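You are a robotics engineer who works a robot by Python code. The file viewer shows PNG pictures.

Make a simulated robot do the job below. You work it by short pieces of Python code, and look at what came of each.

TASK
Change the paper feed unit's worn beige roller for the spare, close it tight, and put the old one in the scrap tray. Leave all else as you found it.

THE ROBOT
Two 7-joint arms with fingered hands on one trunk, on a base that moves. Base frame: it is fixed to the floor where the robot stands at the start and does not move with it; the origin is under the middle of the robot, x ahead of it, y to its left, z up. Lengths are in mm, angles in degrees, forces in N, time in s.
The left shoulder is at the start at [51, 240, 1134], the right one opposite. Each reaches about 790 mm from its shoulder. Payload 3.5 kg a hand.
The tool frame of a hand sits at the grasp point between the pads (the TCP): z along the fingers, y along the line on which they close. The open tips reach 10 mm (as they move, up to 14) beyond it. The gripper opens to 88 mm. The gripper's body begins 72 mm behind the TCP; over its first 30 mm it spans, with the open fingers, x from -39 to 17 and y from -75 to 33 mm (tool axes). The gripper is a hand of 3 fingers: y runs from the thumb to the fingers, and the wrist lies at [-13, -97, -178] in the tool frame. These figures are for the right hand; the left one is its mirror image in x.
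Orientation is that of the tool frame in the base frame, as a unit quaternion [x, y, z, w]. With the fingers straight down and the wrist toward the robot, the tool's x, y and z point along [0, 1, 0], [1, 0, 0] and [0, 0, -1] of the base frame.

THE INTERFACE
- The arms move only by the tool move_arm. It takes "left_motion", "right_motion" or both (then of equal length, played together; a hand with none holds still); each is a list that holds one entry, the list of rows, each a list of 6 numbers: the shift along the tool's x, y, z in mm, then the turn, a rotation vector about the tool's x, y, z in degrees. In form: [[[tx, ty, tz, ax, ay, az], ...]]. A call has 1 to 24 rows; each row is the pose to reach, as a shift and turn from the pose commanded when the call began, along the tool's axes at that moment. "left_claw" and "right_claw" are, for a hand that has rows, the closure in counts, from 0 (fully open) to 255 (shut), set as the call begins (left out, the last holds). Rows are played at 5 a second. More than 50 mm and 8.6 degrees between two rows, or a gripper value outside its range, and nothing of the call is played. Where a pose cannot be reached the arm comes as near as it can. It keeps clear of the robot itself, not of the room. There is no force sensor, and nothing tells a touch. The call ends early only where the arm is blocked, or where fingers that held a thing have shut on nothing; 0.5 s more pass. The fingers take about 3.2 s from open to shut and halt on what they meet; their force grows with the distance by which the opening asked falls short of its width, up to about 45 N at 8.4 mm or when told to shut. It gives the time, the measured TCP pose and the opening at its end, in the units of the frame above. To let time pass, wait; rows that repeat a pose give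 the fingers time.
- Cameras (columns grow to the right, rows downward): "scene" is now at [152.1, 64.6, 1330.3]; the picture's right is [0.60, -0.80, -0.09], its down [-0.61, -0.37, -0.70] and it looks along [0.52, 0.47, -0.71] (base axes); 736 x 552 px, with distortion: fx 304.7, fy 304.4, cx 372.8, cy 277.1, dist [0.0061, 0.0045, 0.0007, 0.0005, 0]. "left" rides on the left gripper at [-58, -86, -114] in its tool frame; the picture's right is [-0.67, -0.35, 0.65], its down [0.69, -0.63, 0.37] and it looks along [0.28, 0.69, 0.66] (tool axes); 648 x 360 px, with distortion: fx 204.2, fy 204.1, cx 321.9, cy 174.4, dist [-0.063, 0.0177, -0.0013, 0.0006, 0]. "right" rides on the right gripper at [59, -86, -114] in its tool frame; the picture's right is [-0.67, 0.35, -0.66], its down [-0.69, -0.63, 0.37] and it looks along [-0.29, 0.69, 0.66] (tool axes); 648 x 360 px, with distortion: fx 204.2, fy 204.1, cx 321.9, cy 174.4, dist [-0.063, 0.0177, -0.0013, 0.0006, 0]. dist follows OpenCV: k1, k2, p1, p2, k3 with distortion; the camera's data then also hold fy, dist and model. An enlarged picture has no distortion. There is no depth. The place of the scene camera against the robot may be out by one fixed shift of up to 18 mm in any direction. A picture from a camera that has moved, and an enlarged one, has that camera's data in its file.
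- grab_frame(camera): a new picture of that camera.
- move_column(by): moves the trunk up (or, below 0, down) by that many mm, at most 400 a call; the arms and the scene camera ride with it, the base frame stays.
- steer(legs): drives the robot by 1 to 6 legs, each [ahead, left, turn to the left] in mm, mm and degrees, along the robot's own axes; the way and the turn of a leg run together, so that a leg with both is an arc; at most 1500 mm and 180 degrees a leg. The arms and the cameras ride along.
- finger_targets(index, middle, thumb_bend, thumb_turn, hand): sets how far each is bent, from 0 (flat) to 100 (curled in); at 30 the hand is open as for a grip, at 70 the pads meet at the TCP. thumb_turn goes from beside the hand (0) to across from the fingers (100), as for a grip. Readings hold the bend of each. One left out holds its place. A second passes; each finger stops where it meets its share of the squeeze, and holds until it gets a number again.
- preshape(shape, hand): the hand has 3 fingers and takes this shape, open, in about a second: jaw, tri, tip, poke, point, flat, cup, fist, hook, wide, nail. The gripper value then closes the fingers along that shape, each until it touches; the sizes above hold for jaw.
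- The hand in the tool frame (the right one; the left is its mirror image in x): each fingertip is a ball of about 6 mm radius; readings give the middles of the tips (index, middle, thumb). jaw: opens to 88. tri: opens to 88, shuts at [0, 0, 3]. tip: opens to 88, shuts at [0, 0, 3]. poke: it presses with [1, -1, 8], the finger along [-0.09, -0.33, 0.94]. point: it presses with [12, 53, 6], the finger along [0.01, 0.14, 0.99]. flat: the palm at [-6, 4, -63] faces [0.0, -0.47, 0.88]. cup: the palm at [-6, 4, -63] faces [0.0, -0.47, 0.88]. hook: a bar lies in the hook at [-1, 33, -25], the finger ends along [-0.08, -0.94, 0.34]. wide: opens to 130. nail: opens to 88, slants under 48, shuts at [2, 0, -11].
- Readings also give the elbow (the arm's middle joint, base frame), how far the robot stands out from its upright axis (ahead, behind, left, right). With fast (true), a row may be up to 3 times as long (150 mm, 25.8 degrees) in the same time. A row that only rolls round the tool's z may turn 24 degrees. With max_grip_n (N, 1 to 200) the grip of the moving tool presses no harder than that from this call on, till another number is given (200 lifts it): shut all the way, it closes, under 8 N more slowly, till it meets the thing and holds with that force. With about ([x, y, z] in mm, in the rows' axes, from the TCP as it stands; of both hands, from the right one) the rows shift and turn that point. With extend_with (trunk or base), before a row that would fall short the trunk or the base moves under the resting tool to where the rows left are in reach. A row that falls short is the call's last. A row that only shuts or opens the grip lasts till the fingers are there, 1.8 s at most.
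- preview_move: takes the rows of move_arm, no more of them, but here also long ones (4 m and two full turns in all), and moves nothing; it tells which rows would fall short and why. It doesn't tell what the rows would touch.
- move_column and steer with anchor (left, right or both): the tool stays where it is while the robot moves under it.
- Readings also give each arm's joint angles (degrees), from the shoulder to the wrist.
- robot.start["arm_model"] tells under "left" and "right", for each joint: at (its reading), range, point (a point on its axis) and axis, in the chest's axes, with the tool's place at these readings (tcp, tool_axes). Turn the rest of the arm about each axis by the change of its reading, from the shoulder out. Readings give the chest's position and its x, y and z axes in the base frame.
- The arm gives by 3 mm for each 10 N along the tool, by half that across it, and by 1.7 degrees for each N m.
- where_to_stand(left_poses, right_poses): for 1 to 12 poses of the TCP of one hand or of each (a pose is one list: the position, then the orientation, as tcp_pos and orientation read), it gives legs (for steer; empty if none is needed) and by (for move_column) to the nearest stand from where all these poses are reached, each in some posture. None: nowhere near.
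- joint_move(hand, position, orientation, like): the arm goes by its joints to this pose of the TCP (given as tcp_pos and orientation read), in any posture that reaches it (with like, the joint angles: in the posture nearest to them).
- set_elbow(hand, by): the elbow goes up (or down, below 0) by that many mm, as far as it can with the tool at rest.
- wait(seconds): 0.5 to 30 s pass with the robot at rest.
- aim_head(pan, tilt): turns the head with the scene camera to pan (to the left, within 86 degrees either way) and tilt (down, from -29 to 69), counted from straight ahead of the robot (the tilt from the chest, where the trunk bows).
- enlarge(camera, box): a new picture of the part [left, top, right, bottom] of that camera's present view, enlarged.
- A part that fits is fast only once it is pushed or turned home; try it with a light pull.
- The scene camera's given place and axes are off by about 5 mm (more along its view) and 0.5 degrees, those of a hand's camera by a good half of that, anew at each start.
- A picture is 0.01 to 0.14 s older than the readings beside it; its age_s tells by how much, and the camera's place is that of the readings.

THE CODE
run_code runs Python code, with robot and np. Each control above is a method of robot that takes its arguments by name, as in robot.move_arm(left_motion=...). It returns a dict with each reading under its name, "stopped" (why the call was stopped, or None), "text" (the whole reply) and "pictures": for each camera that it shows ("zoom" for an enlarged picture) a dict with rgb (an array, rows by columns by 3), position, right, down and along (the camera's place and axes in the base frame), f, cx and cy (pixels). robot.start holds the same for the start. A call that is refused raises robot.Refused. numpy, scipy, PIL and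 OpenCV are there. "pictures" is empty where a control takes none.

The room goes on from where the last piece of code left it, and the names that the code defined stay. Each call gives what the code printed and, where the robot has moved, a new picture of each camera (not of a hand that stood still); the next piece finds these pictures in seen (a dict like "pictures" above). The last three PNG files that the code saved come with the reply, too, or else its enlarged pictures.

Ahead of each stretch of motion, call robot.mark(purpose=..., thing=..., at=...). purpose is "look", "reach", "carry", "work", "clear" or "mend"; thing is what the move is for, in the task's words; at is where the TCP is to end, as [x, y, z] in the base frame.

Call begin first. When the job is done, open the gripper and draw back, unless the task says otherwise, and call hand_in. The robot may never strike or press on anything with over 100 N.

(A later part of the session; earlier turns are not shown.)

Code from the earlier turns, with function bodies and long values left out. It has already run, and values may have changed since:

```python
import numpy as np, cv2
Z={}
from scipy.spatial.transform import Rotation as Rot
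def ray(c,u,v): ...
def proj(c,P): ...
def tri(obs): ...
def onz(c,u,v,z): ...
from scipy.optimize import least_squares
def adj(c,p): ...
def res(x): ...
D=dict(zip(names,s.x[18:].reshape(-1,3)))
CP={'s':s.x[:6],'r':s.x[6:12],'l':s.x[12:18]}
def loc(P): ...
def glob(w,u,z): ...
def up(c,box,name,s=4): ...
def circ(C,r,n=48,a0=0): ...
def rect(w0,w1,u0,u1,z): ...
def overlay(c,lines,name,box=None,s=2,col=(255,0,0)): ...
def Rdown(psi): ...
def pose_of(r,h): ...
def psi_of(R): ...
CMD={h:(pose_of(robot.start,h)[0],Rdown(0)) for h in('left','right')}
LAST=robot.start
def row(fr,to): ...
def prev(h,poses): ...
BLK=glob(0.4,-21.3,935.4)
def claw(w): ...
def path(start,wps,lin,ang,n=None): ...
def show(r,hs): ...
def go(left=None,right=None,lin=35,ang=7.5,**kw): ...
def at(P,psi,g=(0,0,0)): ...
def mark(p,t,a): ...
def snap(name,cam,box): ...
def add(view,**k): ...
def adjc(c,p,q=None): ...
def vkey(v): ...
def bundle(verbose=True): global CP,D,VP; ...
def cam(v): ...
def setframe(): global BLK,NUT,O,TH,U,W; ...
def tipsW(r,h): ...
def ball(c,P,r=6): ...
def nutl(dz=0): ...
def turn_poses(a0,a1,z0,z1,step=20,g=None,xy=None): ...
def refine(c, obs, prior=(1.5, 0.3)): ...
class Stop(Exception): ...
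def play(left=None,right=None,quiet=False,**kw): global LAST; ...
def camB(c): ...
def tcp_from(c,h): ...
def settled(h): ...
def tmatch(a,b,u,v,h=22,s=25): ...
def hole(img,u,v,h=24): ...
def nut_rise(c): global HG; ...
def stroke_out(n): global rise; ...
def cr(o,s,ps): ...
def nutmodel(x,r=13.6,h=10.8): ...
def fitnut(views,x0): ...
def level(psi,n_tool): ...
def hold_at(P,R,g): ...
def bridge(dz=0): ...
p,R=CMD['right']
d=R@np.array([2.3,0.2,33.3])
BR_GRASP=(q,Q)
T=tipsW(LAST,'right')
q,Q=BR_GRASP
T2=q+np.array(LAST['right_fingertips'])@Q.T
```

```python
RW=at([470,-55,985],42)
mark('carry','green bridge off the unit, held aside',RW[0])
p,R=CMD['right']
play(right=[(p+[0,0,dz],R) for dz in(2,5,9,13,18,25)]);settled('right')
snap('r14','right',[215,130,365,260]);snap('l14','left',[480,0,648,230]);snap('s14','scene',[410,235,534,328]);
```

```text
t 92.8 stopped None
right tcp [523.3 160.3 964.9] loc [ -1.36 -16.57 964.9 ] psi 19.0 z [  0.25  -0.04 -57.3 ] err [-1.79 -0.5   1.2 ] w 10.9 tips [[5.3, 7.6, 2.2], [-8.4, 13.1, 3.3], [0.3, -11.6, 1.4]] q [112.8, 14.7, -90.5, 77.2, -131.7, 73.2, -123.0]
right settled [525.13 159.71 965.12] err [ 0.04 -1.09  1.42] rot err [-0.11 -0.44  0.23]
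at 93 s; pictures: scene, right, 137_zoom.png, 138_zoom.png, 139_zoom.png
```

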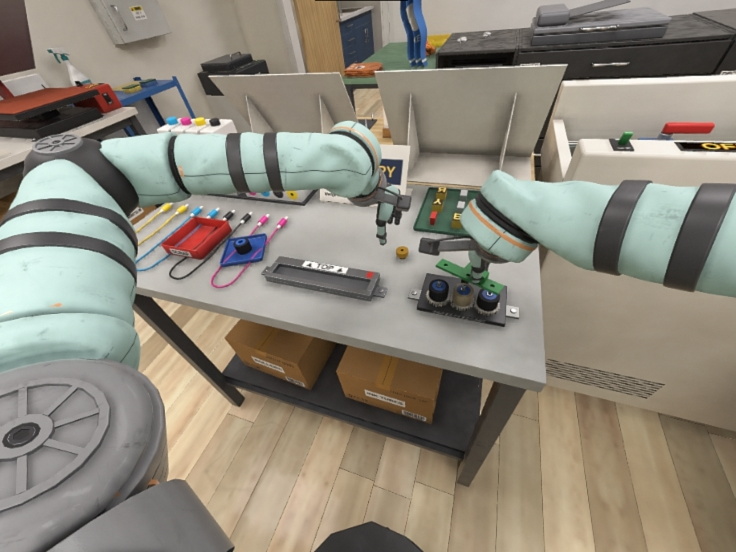

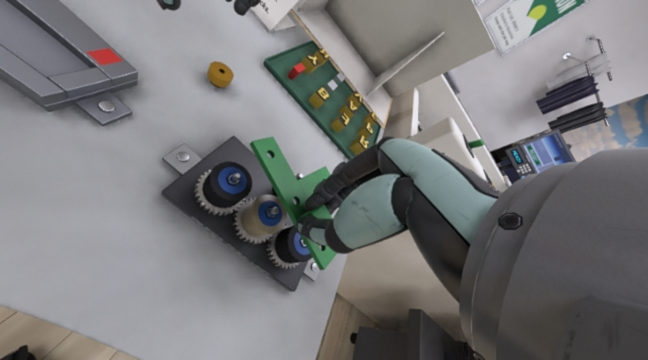

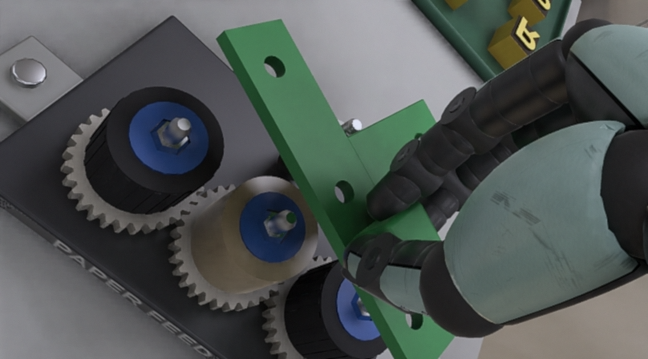

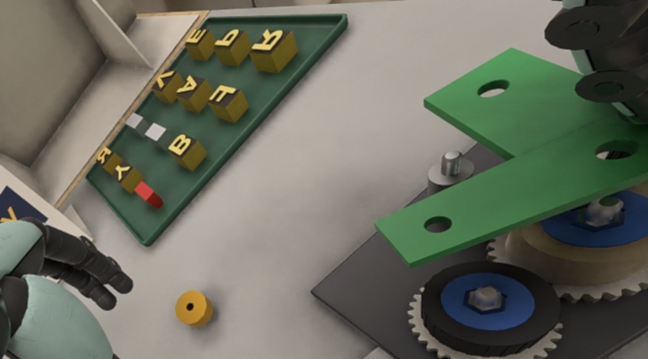

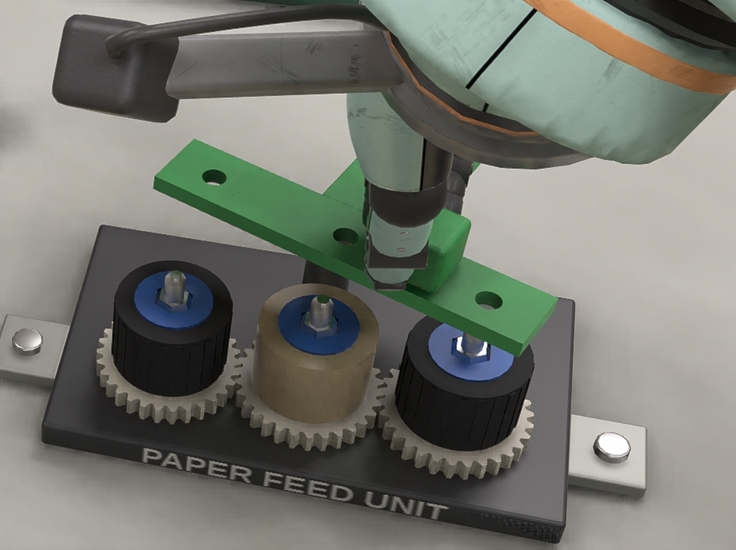

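```python
snap('r14b','right',[215,130,365,260])
for uv in[(274,66),(343,191),(414,320)]: print(tmatch(Z['r14']['rgb'],Z['r14b']['rgb'],*uv,h=14,s=10))
def rollers(zt=917.5,zb=893.5,r=17.2): 
    return [circ(glob(0,u,z),rr) for u in(42,0,-42) for z,rr in((zt,r),(zb,r),(zt,11))]
overlay(cam('r14'),rollers(),'a.png',(40,60,420,359),3);overlay(cam('s14'),rollers(),'b.png',(90,230,560,490),3);
print(prev('right',[(CMD['right'][0]+[0,0,15],CMD['right'][1]),RW]))
for u,v in [(230,126),(412,149),(238,317),(41,279)]: print('scrap',onz(cam('s_tray'),u,v,912),loc(onz(cam('s_tray'),u,v,912)))
print('scrap foot',loc(onz(cam('s_tray'),268,366,878.5)),loc(onz(cam('s_tray'),76,330,878.5)),loc(onz(cam('s_tray'),437,205,878.5)))
print(D['spare'],loc(D['spare']))
```

```text
(array([-0.  ,  0.01]), np.float32(0.999603))
(array([ 0.01, -0.01]), np.float32(0.99916196))
(array([0.01, 0.  ]), np.float32(0.9994561))
every row is in reach
right fingertips at the last pose, as now bent (base frame): [[471.0, -48.0, 984.0], [484.0, -54.0, 983.0], [460.0, -63.0, 984.0]]
scrap [398.22 860.85 912.  ] [104.42 687.15 912.  ]
scrap [431.97 764.47 912.  ] [105.54 585.04 912.  ]
scrap [323.2  724.25 912.  ] [-10.39 581.76 912.  ]
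scrap [290.89 825.81 912.  ] [ -8.48 688.31 912.  ]
scrap foot [ -4.52 592.26 878.5 ] [ -4.19 698.26 878.5 ] [108.3  590.66 878.5 ]
[399.73 666.69 908.15] [ 43.69 502.72 908.15]
at 93 s; pictures: scene, a.png, b.png
```

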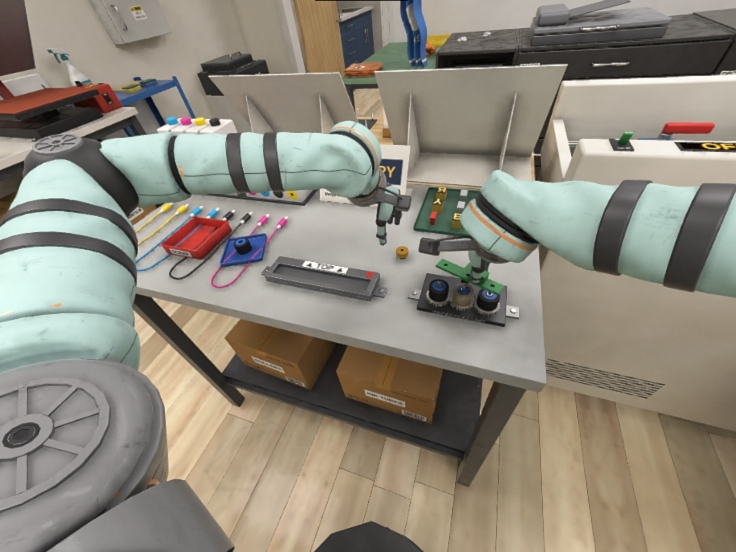

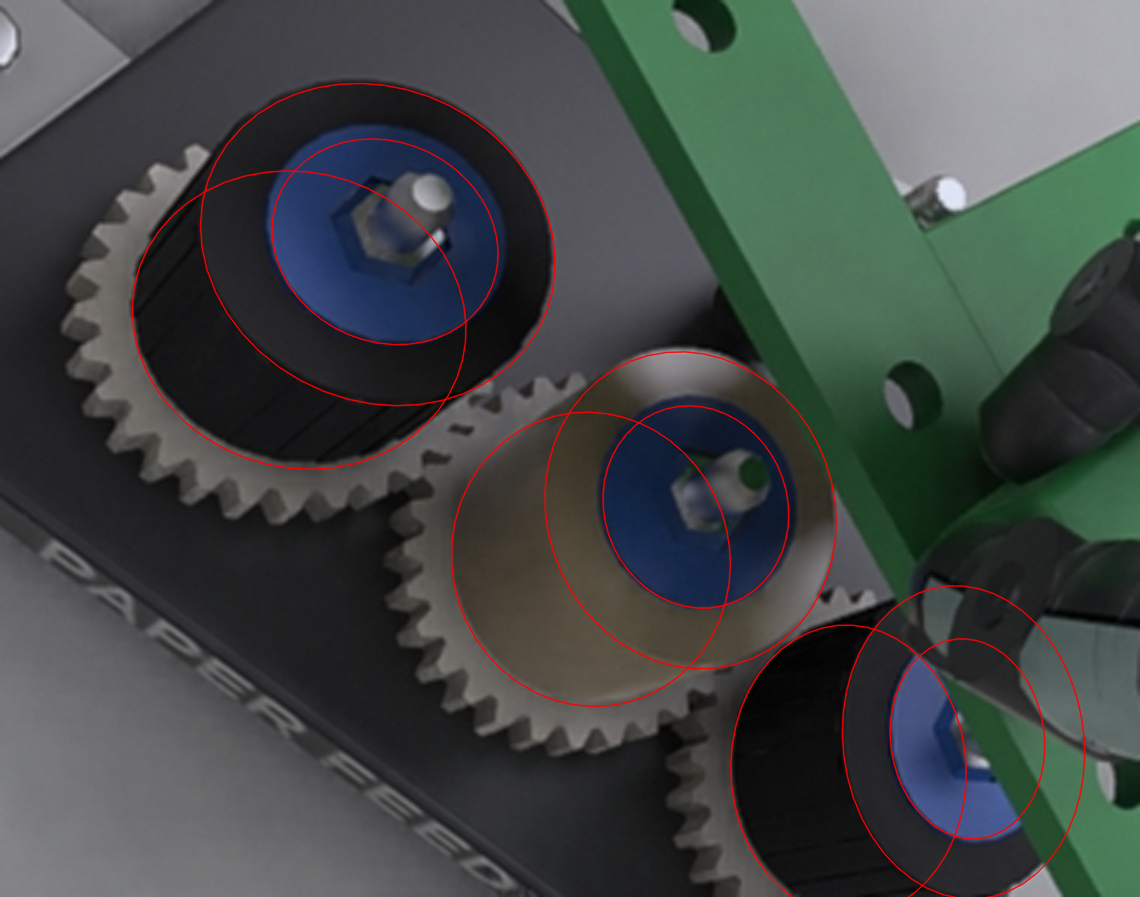

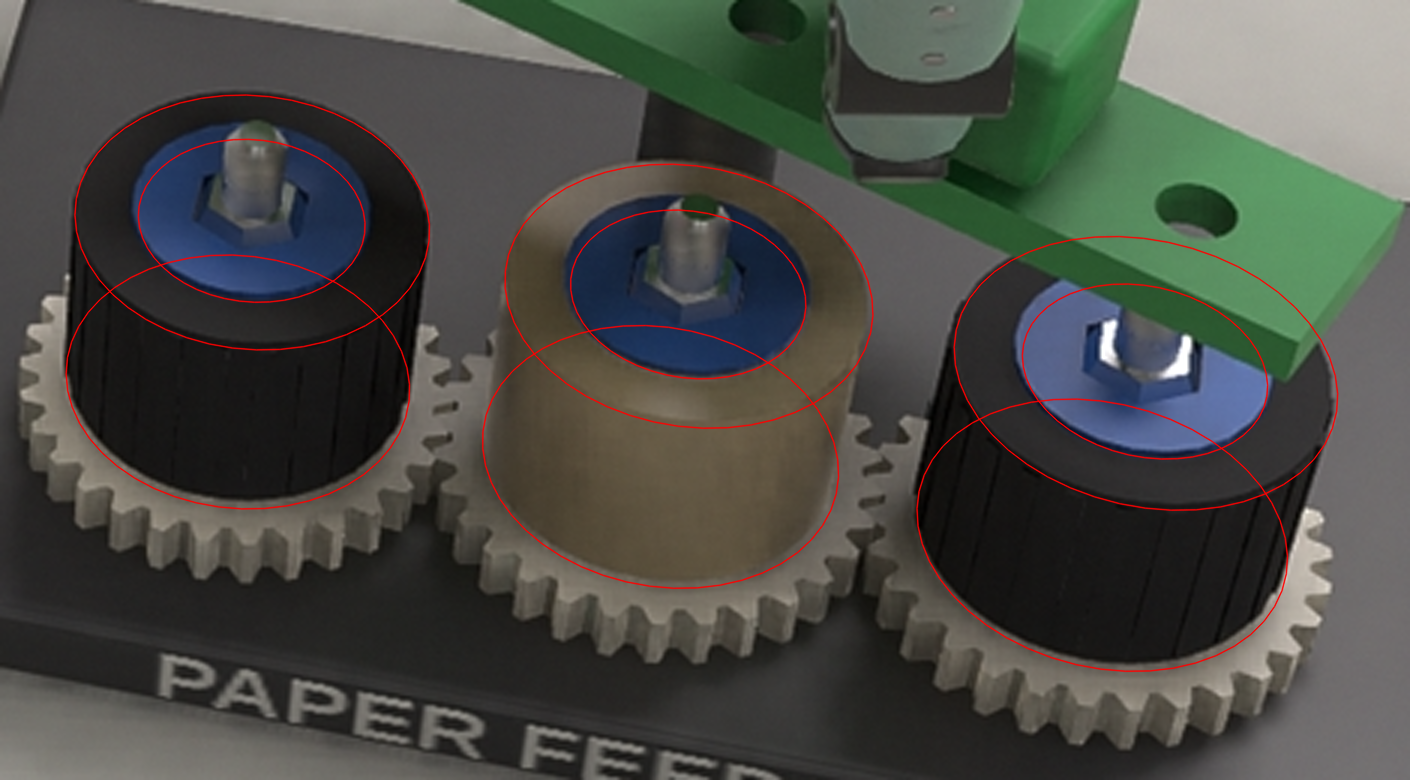

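```python
p,R=CMD['right']
go(right=[(p+[-5,-25,14],Rdown(21)),RW],lin=22,ang=4)
snap('r15','right',[215,130,365,260])
for uv in[(343,191)]: print(tmatch(Z['r14']['rgb'],Z['r15']['rgb'],*uv,h=14,s=10))
GL=np.array([2.0,0,0]);PS=52
mark('reach','worn beige roller',glob(0,0,915))
go(left=[at(glob(0,0,958),PS,GL)],lin=30,ang=7);q,Q=settled('left');print('roller in tool',Q.T@(glob(0,0,918)-q))
snap('l15','left',[300,140,480,300]);snap('s15','scene',[410,235,534,328]);
```

```text
t 95.6 stopped None
right tcp [470.  -56.5 985.1] loc [-121.27 -204.9   985.1 ] psi 41.9 z [  0.27  -0.24 -57.3 ] err [ 0.  -1.5  0.1] w 10.7 tips [[4.4, 5.8, 1.8], [-10.0, 13.3, 3.9], [0.1, -11.2, 2.7]] q [104.6, 62.0, -89.1, 121.2, -124.6, 56.2, -143.8]
(array([-1.37,  2.47]), np.float32(0.9403272))
t 97.9 stopped None
left tcp [520.8 173.5 958. ] loc [  0.49  -3.27 958.  ] psi 51.9 z [  0.11   0.33 -57.3 ] err [-0.06 -1.71  0.  ] w 49.0 tips [[-4.2, 30.5, 4.5], [9.8, 31.4, 3.0], [-0.5, -31.4, 2.1]] q [99.5, 53.1, -87.1, 108.2, 110.1, -124.0, 170.8]
left settled [520.77 174.52 959.05] err [-0.09 -0.69  1.05] rot err [ 0.35 -0.05  0.07]
roller in tool [ 2.23  0.38 41.06]
at 98 s; pictures: scene, right, left, 145_zoom.png, 148_zoom.png, 149_zoom.png
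```

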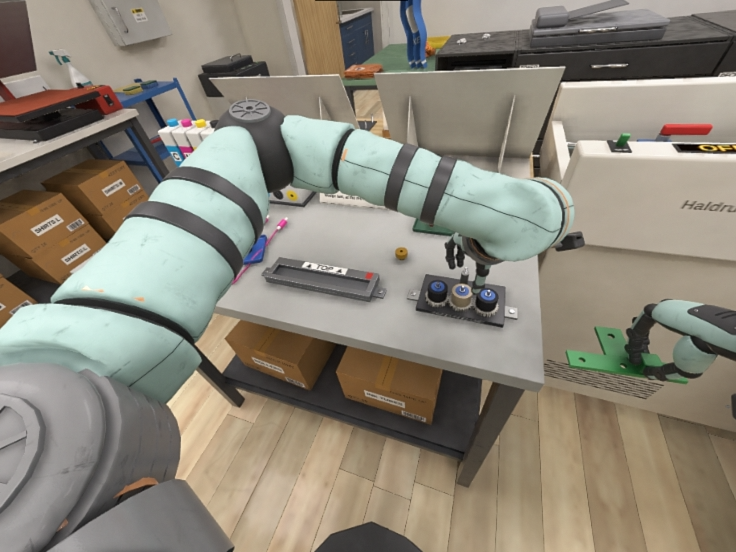

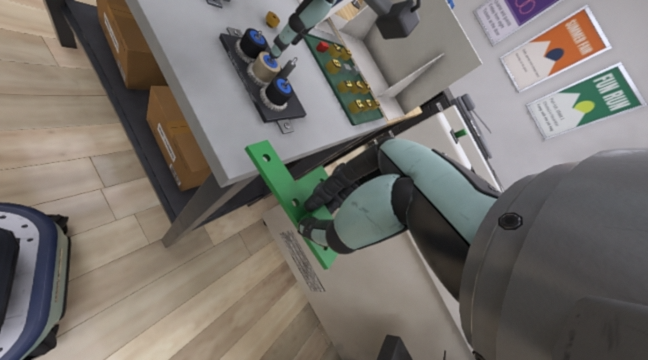

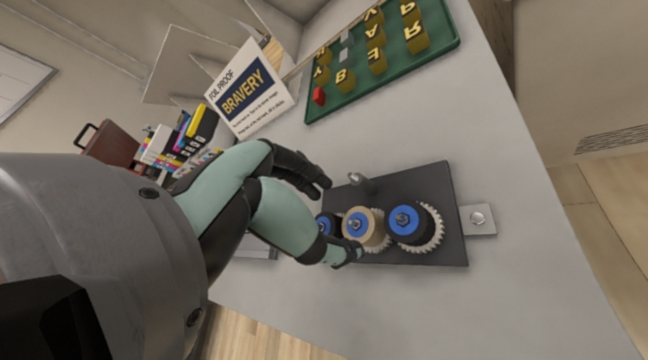

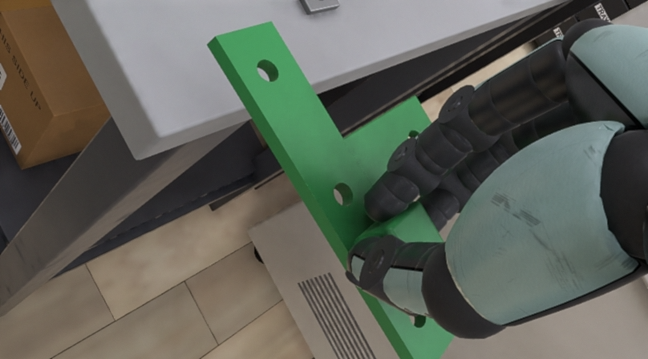

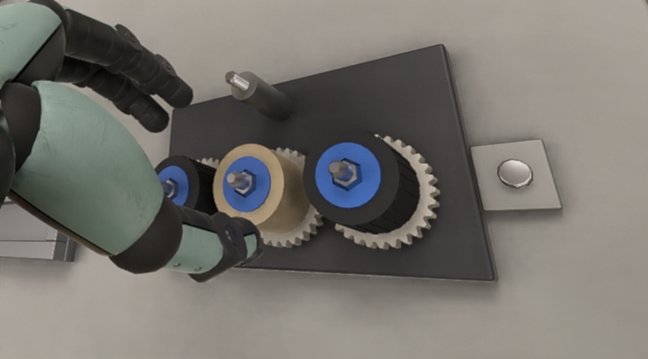

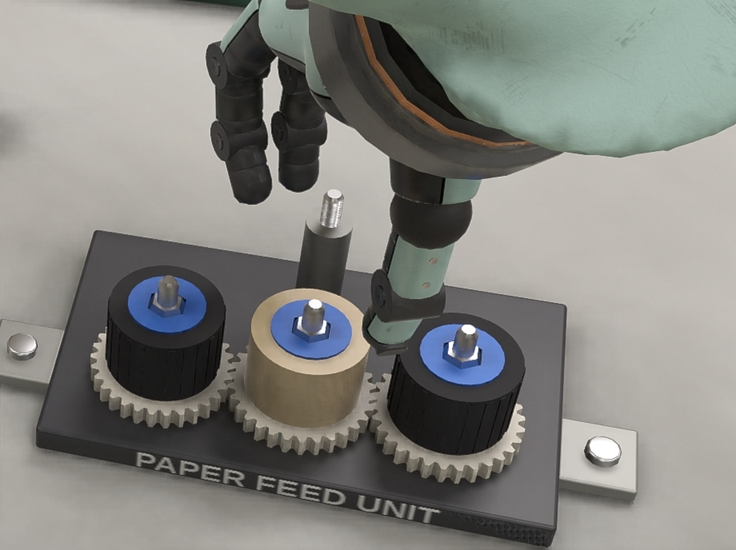

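```python
def chk(name,ref='r15',pp=[(267,70),(342,193)]):
    snap(name,'right',[215,130,365,260]);print('bridge drift',[tmatch(Z[ref]['rgb'],Z[name]['rgb'],*uv,h=14,s=14)[0] for uv in pp],LAST['right_fingertips'])
chk('r16')
print(prev('left',[at(glob(0,0,z),PS,GL) for z in(940,915)]))
snap('s16','scene',[555,295,700,403]);snap('r16u','right',[215,10,325,130]);
```

```text
bridge drift [array([-4.14,  6.03]), array([-0.06,  3.69])] [[4.4, 5.7, 2.4], [-10.0, 13.3, 3.9], [0.1, -11.2, 2.7]]
every row is in reach
left fingertips at the last pose, as now bent (base frame): [[544.0, 196.0, 912.0], [532.0, 206.0, 913.0], [501.0, 150.0, 914.0]]
at 98 s; pictures: scene, 151_zoom.png, 153_zoom.png, 154_zoom.png
```

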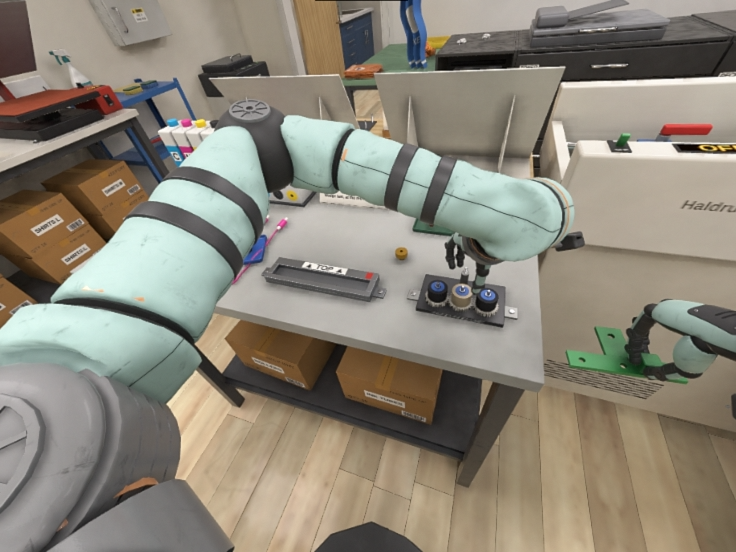

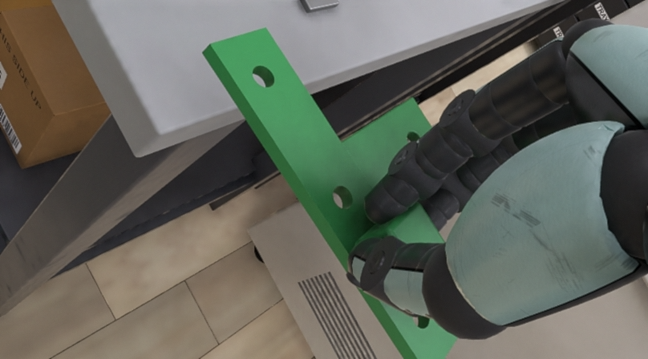

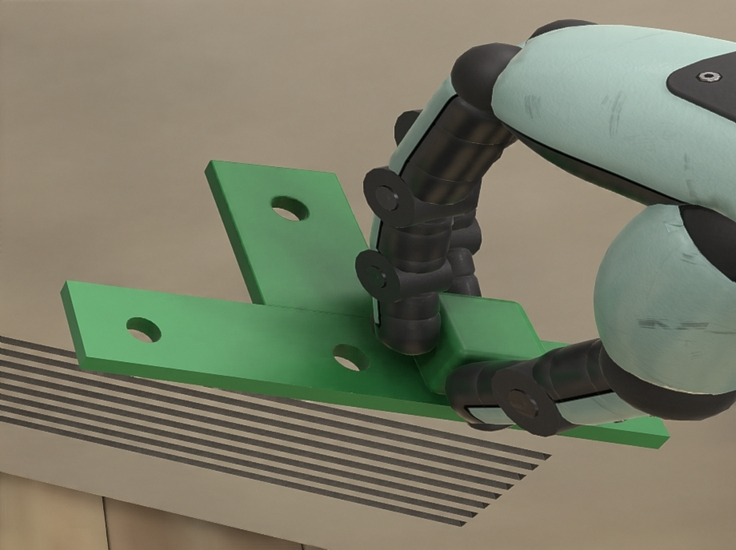

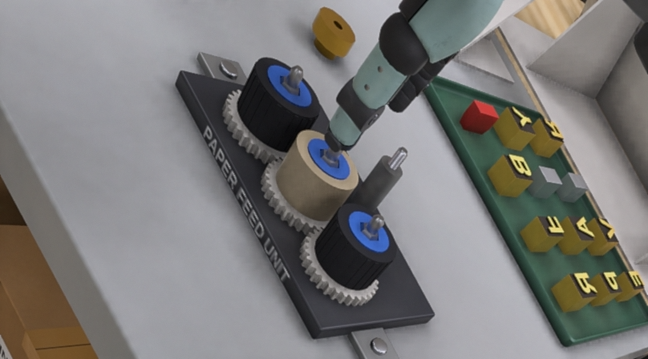

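```python
# bridge model from the seated views
c12=cam('s12');cr12=cam('r12');cl12=cam('l12')
BM={}
for k,ob in {'FL':[(c12,121.3,300.3),(cr12,205.5,45),(cl12,470,197)],'BL':[(c12,134,247.7),(cr12,241,15.5),(cl12,388,145)],'AL':[(c12,297,168.5),(cr12,351,22.5)],'hL':[(c12,174,283),(cr12,248,51.5),(cl12,474,140)],'hM':[(c12,320.3,306.7),(cr12,317,110.5),(cl12,622,27)],'hS':[(c12,338.3,204.3),(cr12,358.5,52.5)]}.items():
    P,e=tri(ob);print(k,loc(P),e)
for k,uv in {'FR':(524,369),'BR':(528.5,312),'hR':(474,332.7)}.items(): print(k,loc(onz(c12,*uv,926.3)))
print('AR',loc(onz(cr12,384,54,926.3)))
S=adjc(seen['scene'],CP['s'])
for uv in[(545,383),(400,349),(250,313),(538,230),(541,300)]: print('edge',loc(onz(S,*uv,878.3)))
```

```text
FL [ -9.73  55.75 925.06] [0.16 0.09 0.08]
BL [ 11.51  55.64 926.35] [0.31 0.16 0.21]
AL [ 56.9   13.69 926.09] [0.25 0.25]
hL [ -0.1   41.98 926.05] [0.09 0.33 0.28]
hM [  0.15   0.   925.9 ] [0.2  0.5  0.33]
hS [ 44.34  -0.31 925.81] [0.53 0.53]
FR [-10.9  -55.38 926.3 ]
BR [ 10.98 -55.6  926.3 ]
hR [ -0.44 -41.7  926.3 ]
AR [ 57.5 -14.1 926.3]
edge [-115.17 -133.74  878.3 ]
edge [-115.57   81.66  878.3 ]
edge [-113.6   380.85  878.3 ]
edge [ 258.84 -137.92  878.3 ]
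edge [  46.86 -135.39  878.3 ]
at 98 s; pictures: none, as the robot has not moved
```

```python
BM={'FL':(-11,55.7,0),'BL':(11,55.7,0),'FR':(-11,-55.7,0),'BR':(11,-55.7,0),'AL':(57.3,13.9,0),'AR':(57.3,-13.9,0),'hL':(0,42,0),'hM':(0,0,0),'hR':(0,-42,0),'hS':(44,0,0),'IL':(11,13.9,0),'IR':(11,-13.9,0)}
def fitbridge(views,P0,yaw0,verbose=True):
    def mk(x): return x[:3],Rot.from_euler('ZYX',x[3:],degrees=True).as_matrix()
    def res(x):
        p,R=mk(x);return np.concatenate([(proj(c,p+np.array([BM[k] for k in ob])@R.T)-np.array(list(ob.values()))).ravel() for c,ob in views])
    s=least_squares(res,np.r_[P0,yaw0,0,0],loss='soft_l1')
    if verbose: print('bridge',s.x,'loc',loc(s.x[:3]),'rms',np.sqrt(np.mean(s.fun**2)))
    return mk(s.x)
def intool(B,v,h='right'):
    p,R=tcp_from(Z[v],h);g=R.T@(B[0]-p);G=R.T@B[1];print('  block centre in tool',g+G@[0,-21,8],'up in tool',G[:,2]*57.3,'yaw',np.degrees(np.arctan2(G[0,0],G[1,0])));return g,G
for v,ob in {'r14':dict(FL=(225,30),BL=(281,19),hL=(274,66),hM=(343,191),IL=(346,139),AL=(424,99)),'r15':dict(FL=(216,36),BL=(271,22),hL=(267,70.5),hM=(342,193.5),IL=(343,138),AL=(417,96)),'r16':dict(FL=(211,43),BL=(266,28),hL=(263,76),hM=(342,197),IL=(341,142),AL=(414,98))}.items():
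    p,R=tcp_from(Z[v],'right');intool(fitbridge([(cam(v),ob)],p+R@[20,0,15],psi_of(R)-17),v)
B=fitbridge([(cam('r16'),ob),(cam('s16'),dict(FL=(85,357),BL=(66,281),hL=(143.5,329),hM=(350.5,357.5),hS=(290,208),AL=(211,160),AR=(335,173),IL=(264,304),FR=(670,435)))],p+R@[20,0,15],25);gB,GB=intool(B,'r16')
for w,u,psi in[(-92,-70,35),(-92,-50,35),(85,-70,36),(90,-60,36),(100,-70,36)]:
    print(w,u,prev('right',[at(glob(w,u,985),psi),at(glob(w,u,899),psi)]).split('\n')[0])
```

```text
bridge [525.96 175.9  949.25  -4.01   2.87   0.96] loc [  6.15  -2.65 949.25] rms 0.8690967695692758
  block centre in tool [-4.53 -1.91  8.24] up in tool [ -2.25   2.64 -57.2 ] yaw -23.063733063347264
bridge [465.2  -40.67 970.93  21.64   3.83  -0.08] loc [-120.74 -188.37  970.93] rms 1.0113544389114288
  block centre in tool [-4.81 -1.48  7.83] up in tool [ -1.55   3.92 -57.14] yaw -20.45471237284113
bridge [463.33 -43.18 970.19  22.36   4.35  -1.67] loc [-123.32 -190.14  970.19] rms 0.9270923271593015
  block centre in tool [-5.33 -1.87  7.4 ] up in tool [ -0.22   4.99 -57.08] yaw -19.689201843786506
bridge [464.82 -42.48 969.6   22.87   4.88  -2.05] loc [-121.69 -189.96  969.6 ] rms 1.8008019165693123
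  block centre in tool [-5.85 -0.02  7.87] up in tool [  0.01   5.61 -57.02] yaw -19.1759832278202
-92 -70 every row is in reach
-92 -50 right hand would fall short: row 1 (row 1: the arm would meet the other arm; short by 7.0 mm and 0.0 degrees; another posture of the arm reaches the last pose; with extend_with the robot looks for a place from which the rows are in reach)
85 -70 right hand would fall short: row 1, 2 (row 1: the arm would meet the other arm; short by 91.0 mm and 2.0 degrees; the last pose is in reach with the trunk moved by -100.0 mm; with extend_with the robot looks for a place from which the rows are in reach)
90 -60 right hand would fall short: row 1, 2 (row 1: the arm would meet the other arm; short by 101.0 mm and 2.0 degrees; the last pose is in reach with the trunk moved by -100.0 mm; with extend_with the robot looks for a place from which the rows are in reach)
100 -70 right hand would fall short: row 1, 2 (row 1: the arm would meet the other arm; short by 102.0 mm and 2.0 degrees; the last pose is in reach with the trunk moved by -100.0 mm; with extend_with the robot looks for a place from which the rows are in reach)
at 98 s; pictures: scene
```

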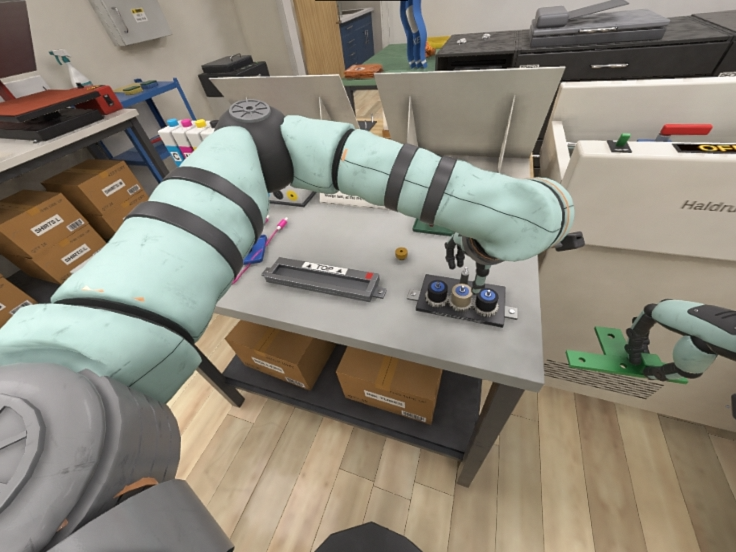

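```python
def Rz(a): return Rot.from_euler('z',a,degrees=True).as_matrix()
def bridge_at(P,yaw): 
    R=Rz(yaw)@GB.T;return (np.array(P,float)-R@gB,R)
TZ=878.4
q,Q=settled('right');ER=q-CMD['right'][0]
BP=glob(-96,-66,TZ+5)
w1=bridge_at(glob(-105,-115,935),TH);w2=bridge_at(BP+[0,0,16]-ER,TH)
print(prev('right',[w1,w2,bridge_at(BP-ER,TH)]))
mark('carry','green bridge to the free table in front of the unit',bridge_at(BP,TH)[0])
go(right=[w1,w2],lin=20,ang=3);q,Q=settled('right');print(loc(q+Q@gB))
chk('r17');snap('s17','scene',[410,280,560,392]);snap('l17','left',[330,240,560,360]);
```

```text
right settled [469.58 -56.91 986.15] err [-0.42 -1.91  1.15] rot err [-0.02 -0.47  0.07]
every row is in reach
right fingertips at the last pose, as now bent (base frame): [[453.0, 76.0, 897.0], [468.0, 68.0, 897.0], [443.0, 61.0, 896.0]]
t 100.0 stopped None
right tcp [451.7  67.4 916.6] loc [-98.94 -81.66 916.6 ] psi 38.0 z [  4.68   3.32 -57.01] err [-0.73 -1.95  2.51] w 9.7 tips [[4.4, 5.7, 2.4], [-10.0, 13.3, 3.9], [0.1, -11.2, 2.7]] q [99.5, 36.0, -91.1, 114.1, -155.0, 67.1, -117.9]
right settled [452.34  66.66 916.11] err [-0.09 -2.69  2.02] rot err [-0.09 -0.41  0.26]
[-95.91 -66.89 900.23]
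bridge drift [array([-6.12,  7.63]), array([-3.37,  4.57])] [[4.4, 5.7, 2.4], [-10.0, 13.3, 3.9], [0.1, -11.2, 2.7]]
at 100 s; pictures: scene, right, 166_zoom.png, 167_zoom.png, 168_zoom.png
```

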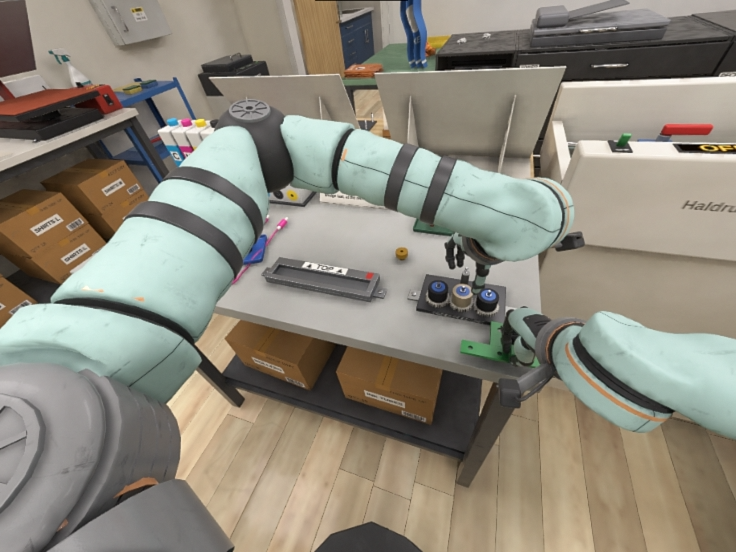

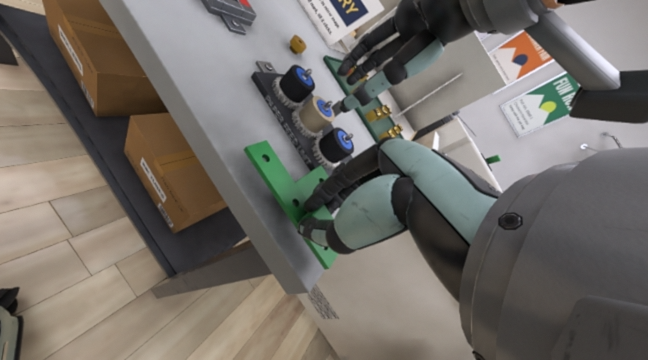

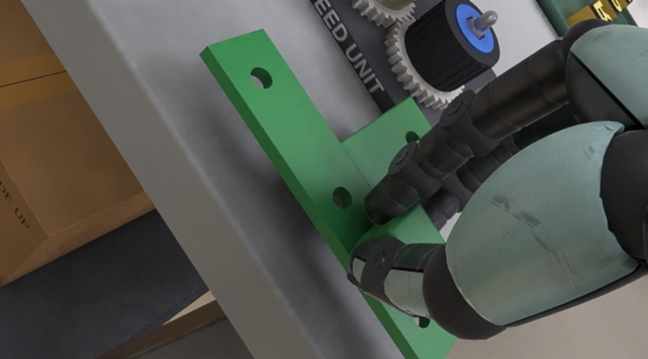

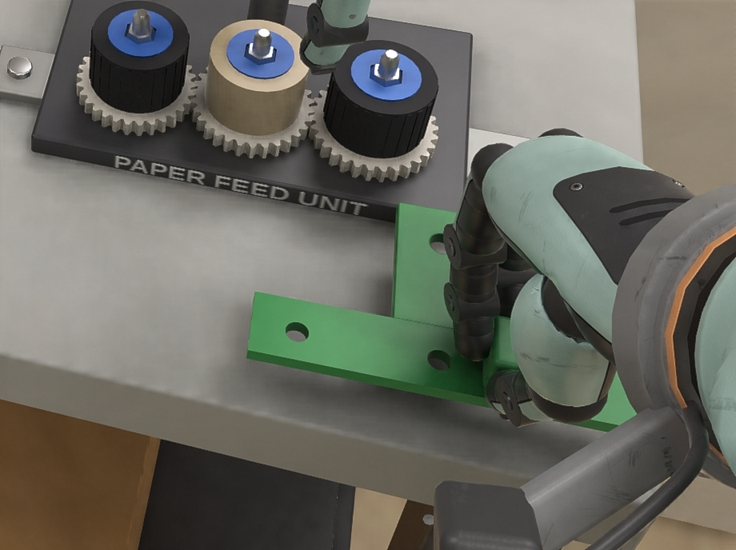

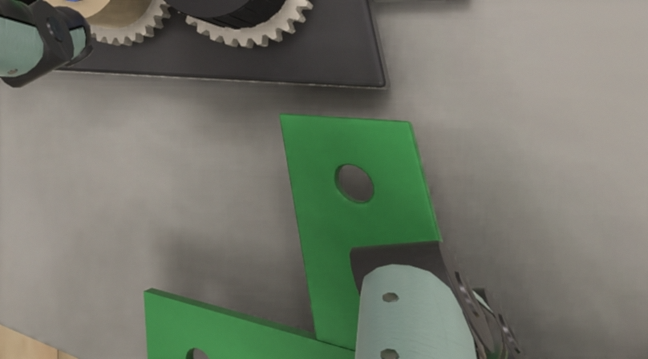

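```python
B=fitbridge([(cam('r17'),dict(FL=(208,46),BL=(263,29),hL=(261,78),hM=(342,197.5),IL=(340,141),AL=(412,96))),(cam('s17'),dict(FL=(247,351),BL=(255,292),hL=(297,331),hM=(439,360),AL=(399,204),IL=(392,318))),(cam('l17'),dict(AL=(280,115),AR=(409,122),hS=(354,183),BL=(145,292),IL=(316,340)))],glob(-96,-67,900),TH)
gB,GB=intool(B,'r17')
print([loc(B[0]+B[1]@np.array(BM[k])) for k in('FL','FR','AL','AR')])
```

```text
bridge [450.03  82.72 898.97  19.69  -0.72   0.01] loc [-95.62 -66.61 898.97] rms 1.1497568388381758
  block centre in tool [-5.78  0.42  9.27] up in tool [ -0.1    5.19 -57.06] yaw -18.40115665848874
[array([-107.61,  -11.11,  898.83]), array([-105.62, -122.5 ,  898.82]), array([-38.58, -51.69, 899.69]), array([-38.09, -79.49, 899.68])]
at 100 s; pictures: none, as the robot has not moved
```

```python
p,R=CMD['right']
play(right=[(p-[0,0,dz],R) for dz in(8,13,16)],quiet=True);q,Q=settled('right');print(loc(q+Q@gB))
mark('clear','green bridge',RW[0])
p,R=CMD['right']
ps=[(p,R),(p+[0,0,10],R),(p+[0,0,28],R)]
ps+=path(ps[-1],[RW],30,6,5)
play(right=ps,right_claw=claw(34))
mark('reach','worn beige roller',glob(0,0,915))
play(left=[at(glob(0,0,z),PS-1,GL) for z in(942,928,919,914.5)],quiet=True);q,Q=settled('left');print('roller in tool',Q.T@(glob(0,0,918)-q))
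snap('l18','left',[280,140,440,290]);snap('s18','scene',[400,250,570,378]);snap('r18','right',[215,10,325,130]);
```

```text
right settled [452.9   69.05 899.68] err [ 0.47 -0.3   1.59] rot err [-0.07 -0.39  0.28]
[-94.33 -64.52 882.54]
t 104.7 stopped None
right tcp [468.2 -57.3 985.8] loc [-123.23 -205.08  985.8 ] psi 42.2 z [  0.21  -0.09 -57.3 ] err [-1.8 -2.3  0.8] w 35.4 tips [[4.6, 21.8, 2.6], [-9.3, 22.9, 3.5], [0.1, -23.9, 2.6]] q [105.3, 62.0, -89.6, 121.1, -123.8, 56.0, -144.1]
left settled [521.16 175.07 914.83] err [ 0.31 -0.11  0.33] rot err [ 0.4  -0.03 -0.  ]
roller in tool [ 2.33 -0.09 -3.16]
at 106 s; pictures: scene, right, left, 175_zoom.png, 176_zoom.png, 177_zoom.png
```

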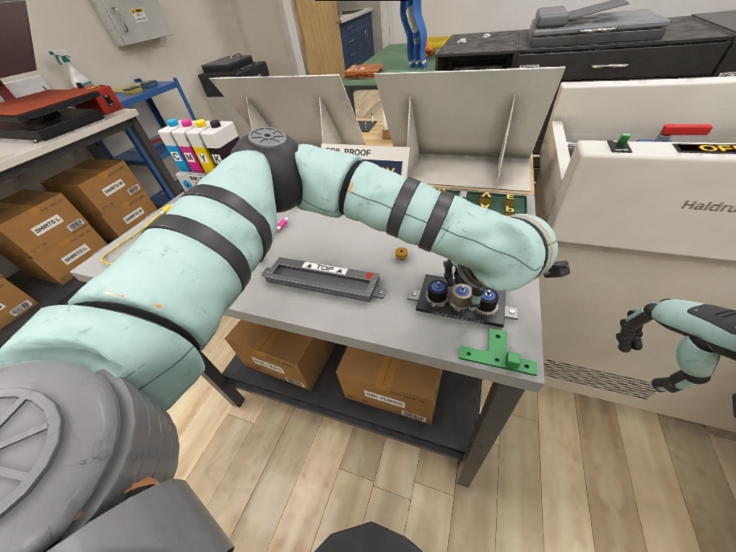

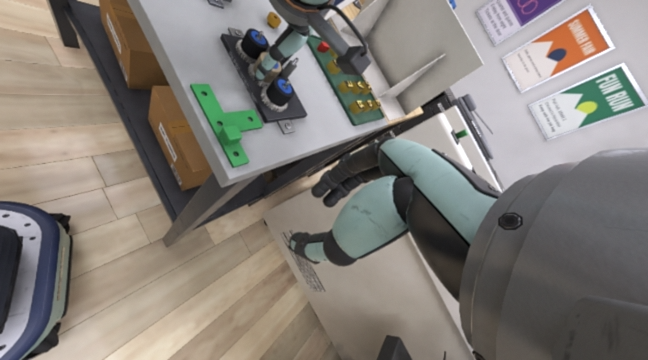

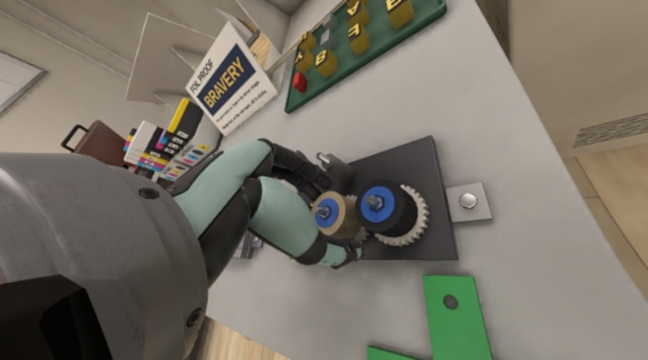

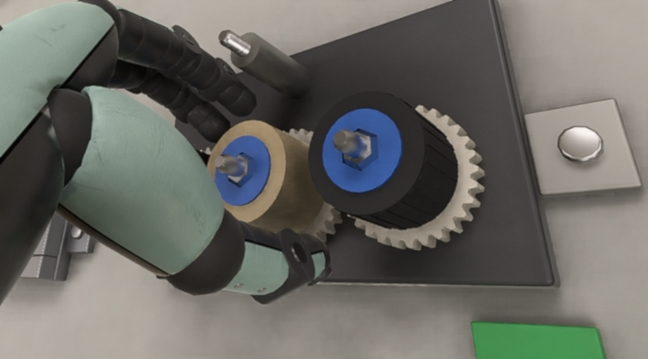

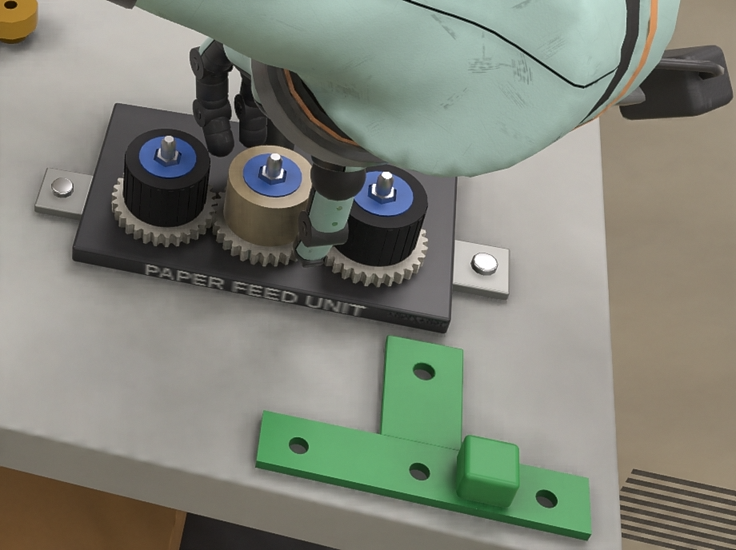

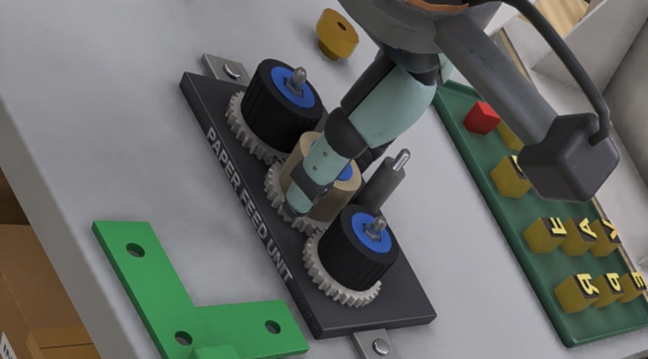

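```python
play(left=[CMD['left']],left_claw=255,max_grip_n=14)
snap('l19a','left',[280,160,380,260])
SCRAP=glob(50,640,TZ);print(SCRAP)
mark('carry','worn beige roller to the scrap tray',SCRAP+[0,0,25])
p,R=CMD['left']
play(left=[(p+[0,0,dz],R) for dz in(3,8,14,21,28,35,42,50)]);settled('left')
snap('l19','left',[280,160,380,260]);snap('s19','scene',[410,235,534,328]);snap('r19','right',[215,10,325,130]);
```

```text
t 107.5 stopped None
left tcp [521.7 175.  915.4] loc [  1.83  -2.14 915.4 ] psi 51.0 z [ -0.03   0.25 -57.3 ] err [ 0.86 -0.18  0.9 ] w 25.7 tips [[-4.9, 18.4, 3.9], [9.0, 18.8, 2.7], [-1.0, -20.4, 2.1]] q [94.2, 51.1, -88.1, 107.6, 102.7, -120.6, 170.0]
[361.76 798.76 878.4 ]
t 109.6 stopped None
left tcp [520.4 174.9 964.7] loc [  0.56  -1.81 964.7 ] psi 51.0 z [ -0.03   0.25 -57.3 ] err [-0.44 -0.28  0.2 ] w 25.0 tips [[-4.9, 18.4, 3.9], [9.0, 18.8, 2.7], [-1.0, -20.4, 2.1]] q [100.9, 53.7, -87.5, 108.7, 110.4, -123.1, 169.2]
left settled [521.18 175.08 965.43] err [ 0.34 -0.1   0.93] rot err [0.35 0.01 0.16]
at 110 s; pictures: scene, left, 183_zoom.png, 184_zoom.png, 185_zoom.png
```

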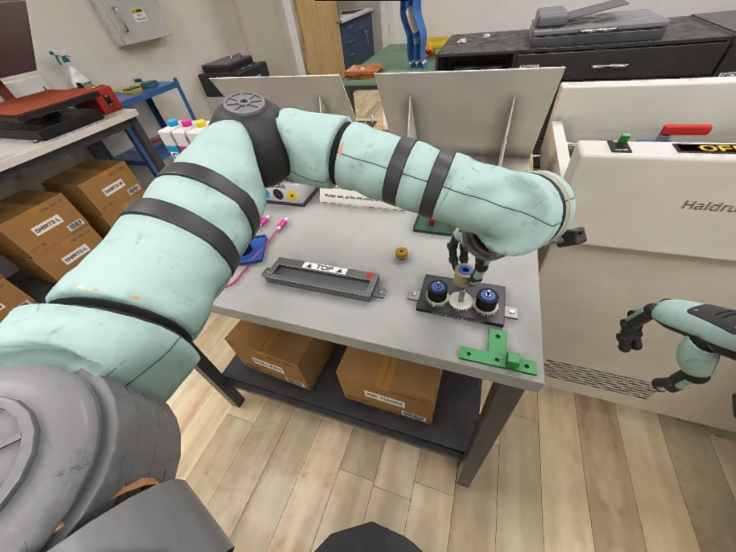

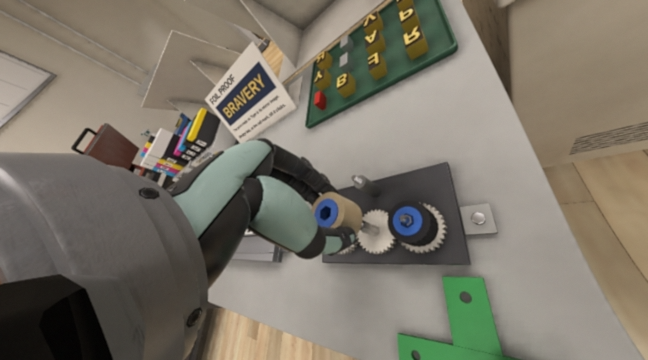

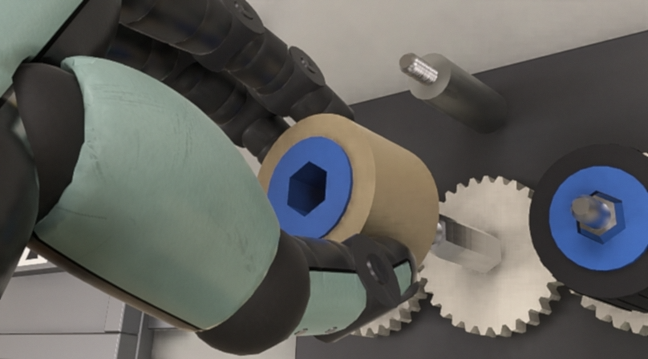

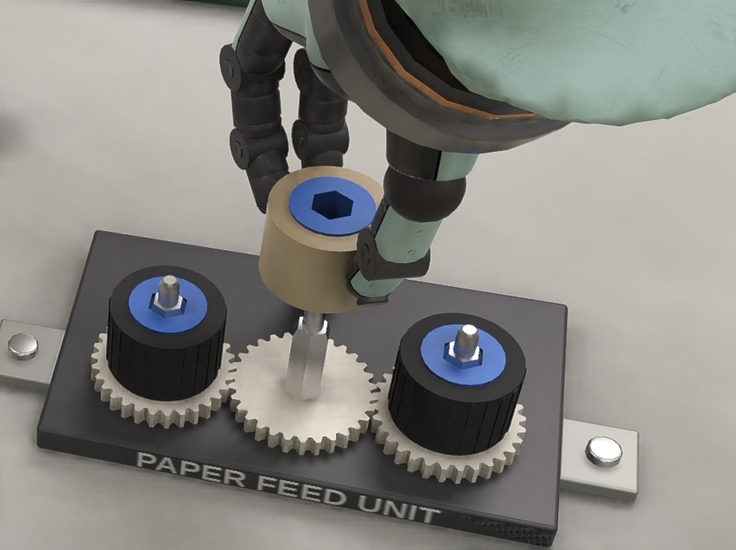

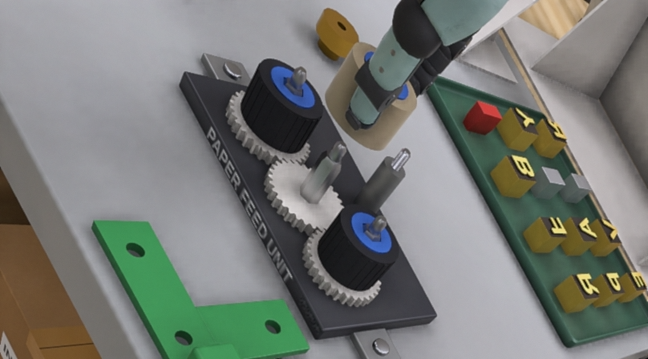

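```python
wp=[at(glob(45,560,968),45,GL),at(glob(50,645,950),45,GL)]
t=prev('left',wp+[at(glob(50,645,903),45,GL)]);print(t)
if 'every row' in t:
    go(left=wp,lin=42);settled('left')
    snap('l20','left',[270,110,560,340]);snap('s20','scene',[410,235,534,328]);snap('s20t','scene',[155,195,285,292])
```

```text
every row is in reach
left fingertips at the last pose, as now bent (base frame): [[377.0, 811.0, 901.0], [368.0, 822.0, 902.0], [346.0, 787.0, 903.0]]
t 113.3 stopped None
left tcp [360.3 803.6 950.5] loc [ 50.17 645.05 950.5 ] psi 45.0 z [  0.09   0.21 -57.3 ] err [-1.27  1.52  0.5 ] w 25.0 tips [[-4.9, 18.4, 3.9], [9.0, 18.8, 2.7], [-1.0, -20.4, 2.1]] q [64.3, 108.6, -96.0, 57.1, 139.2, -37.2, 8.8]
left settled [361.   803.13 952.02] err [-0.57  1.05  2.02] rot err [0.29 0.03 0.16]
at 113 s; pictures: scene, left, 190_zoom.png, 191_zoom.png, 192_zoom.png
```

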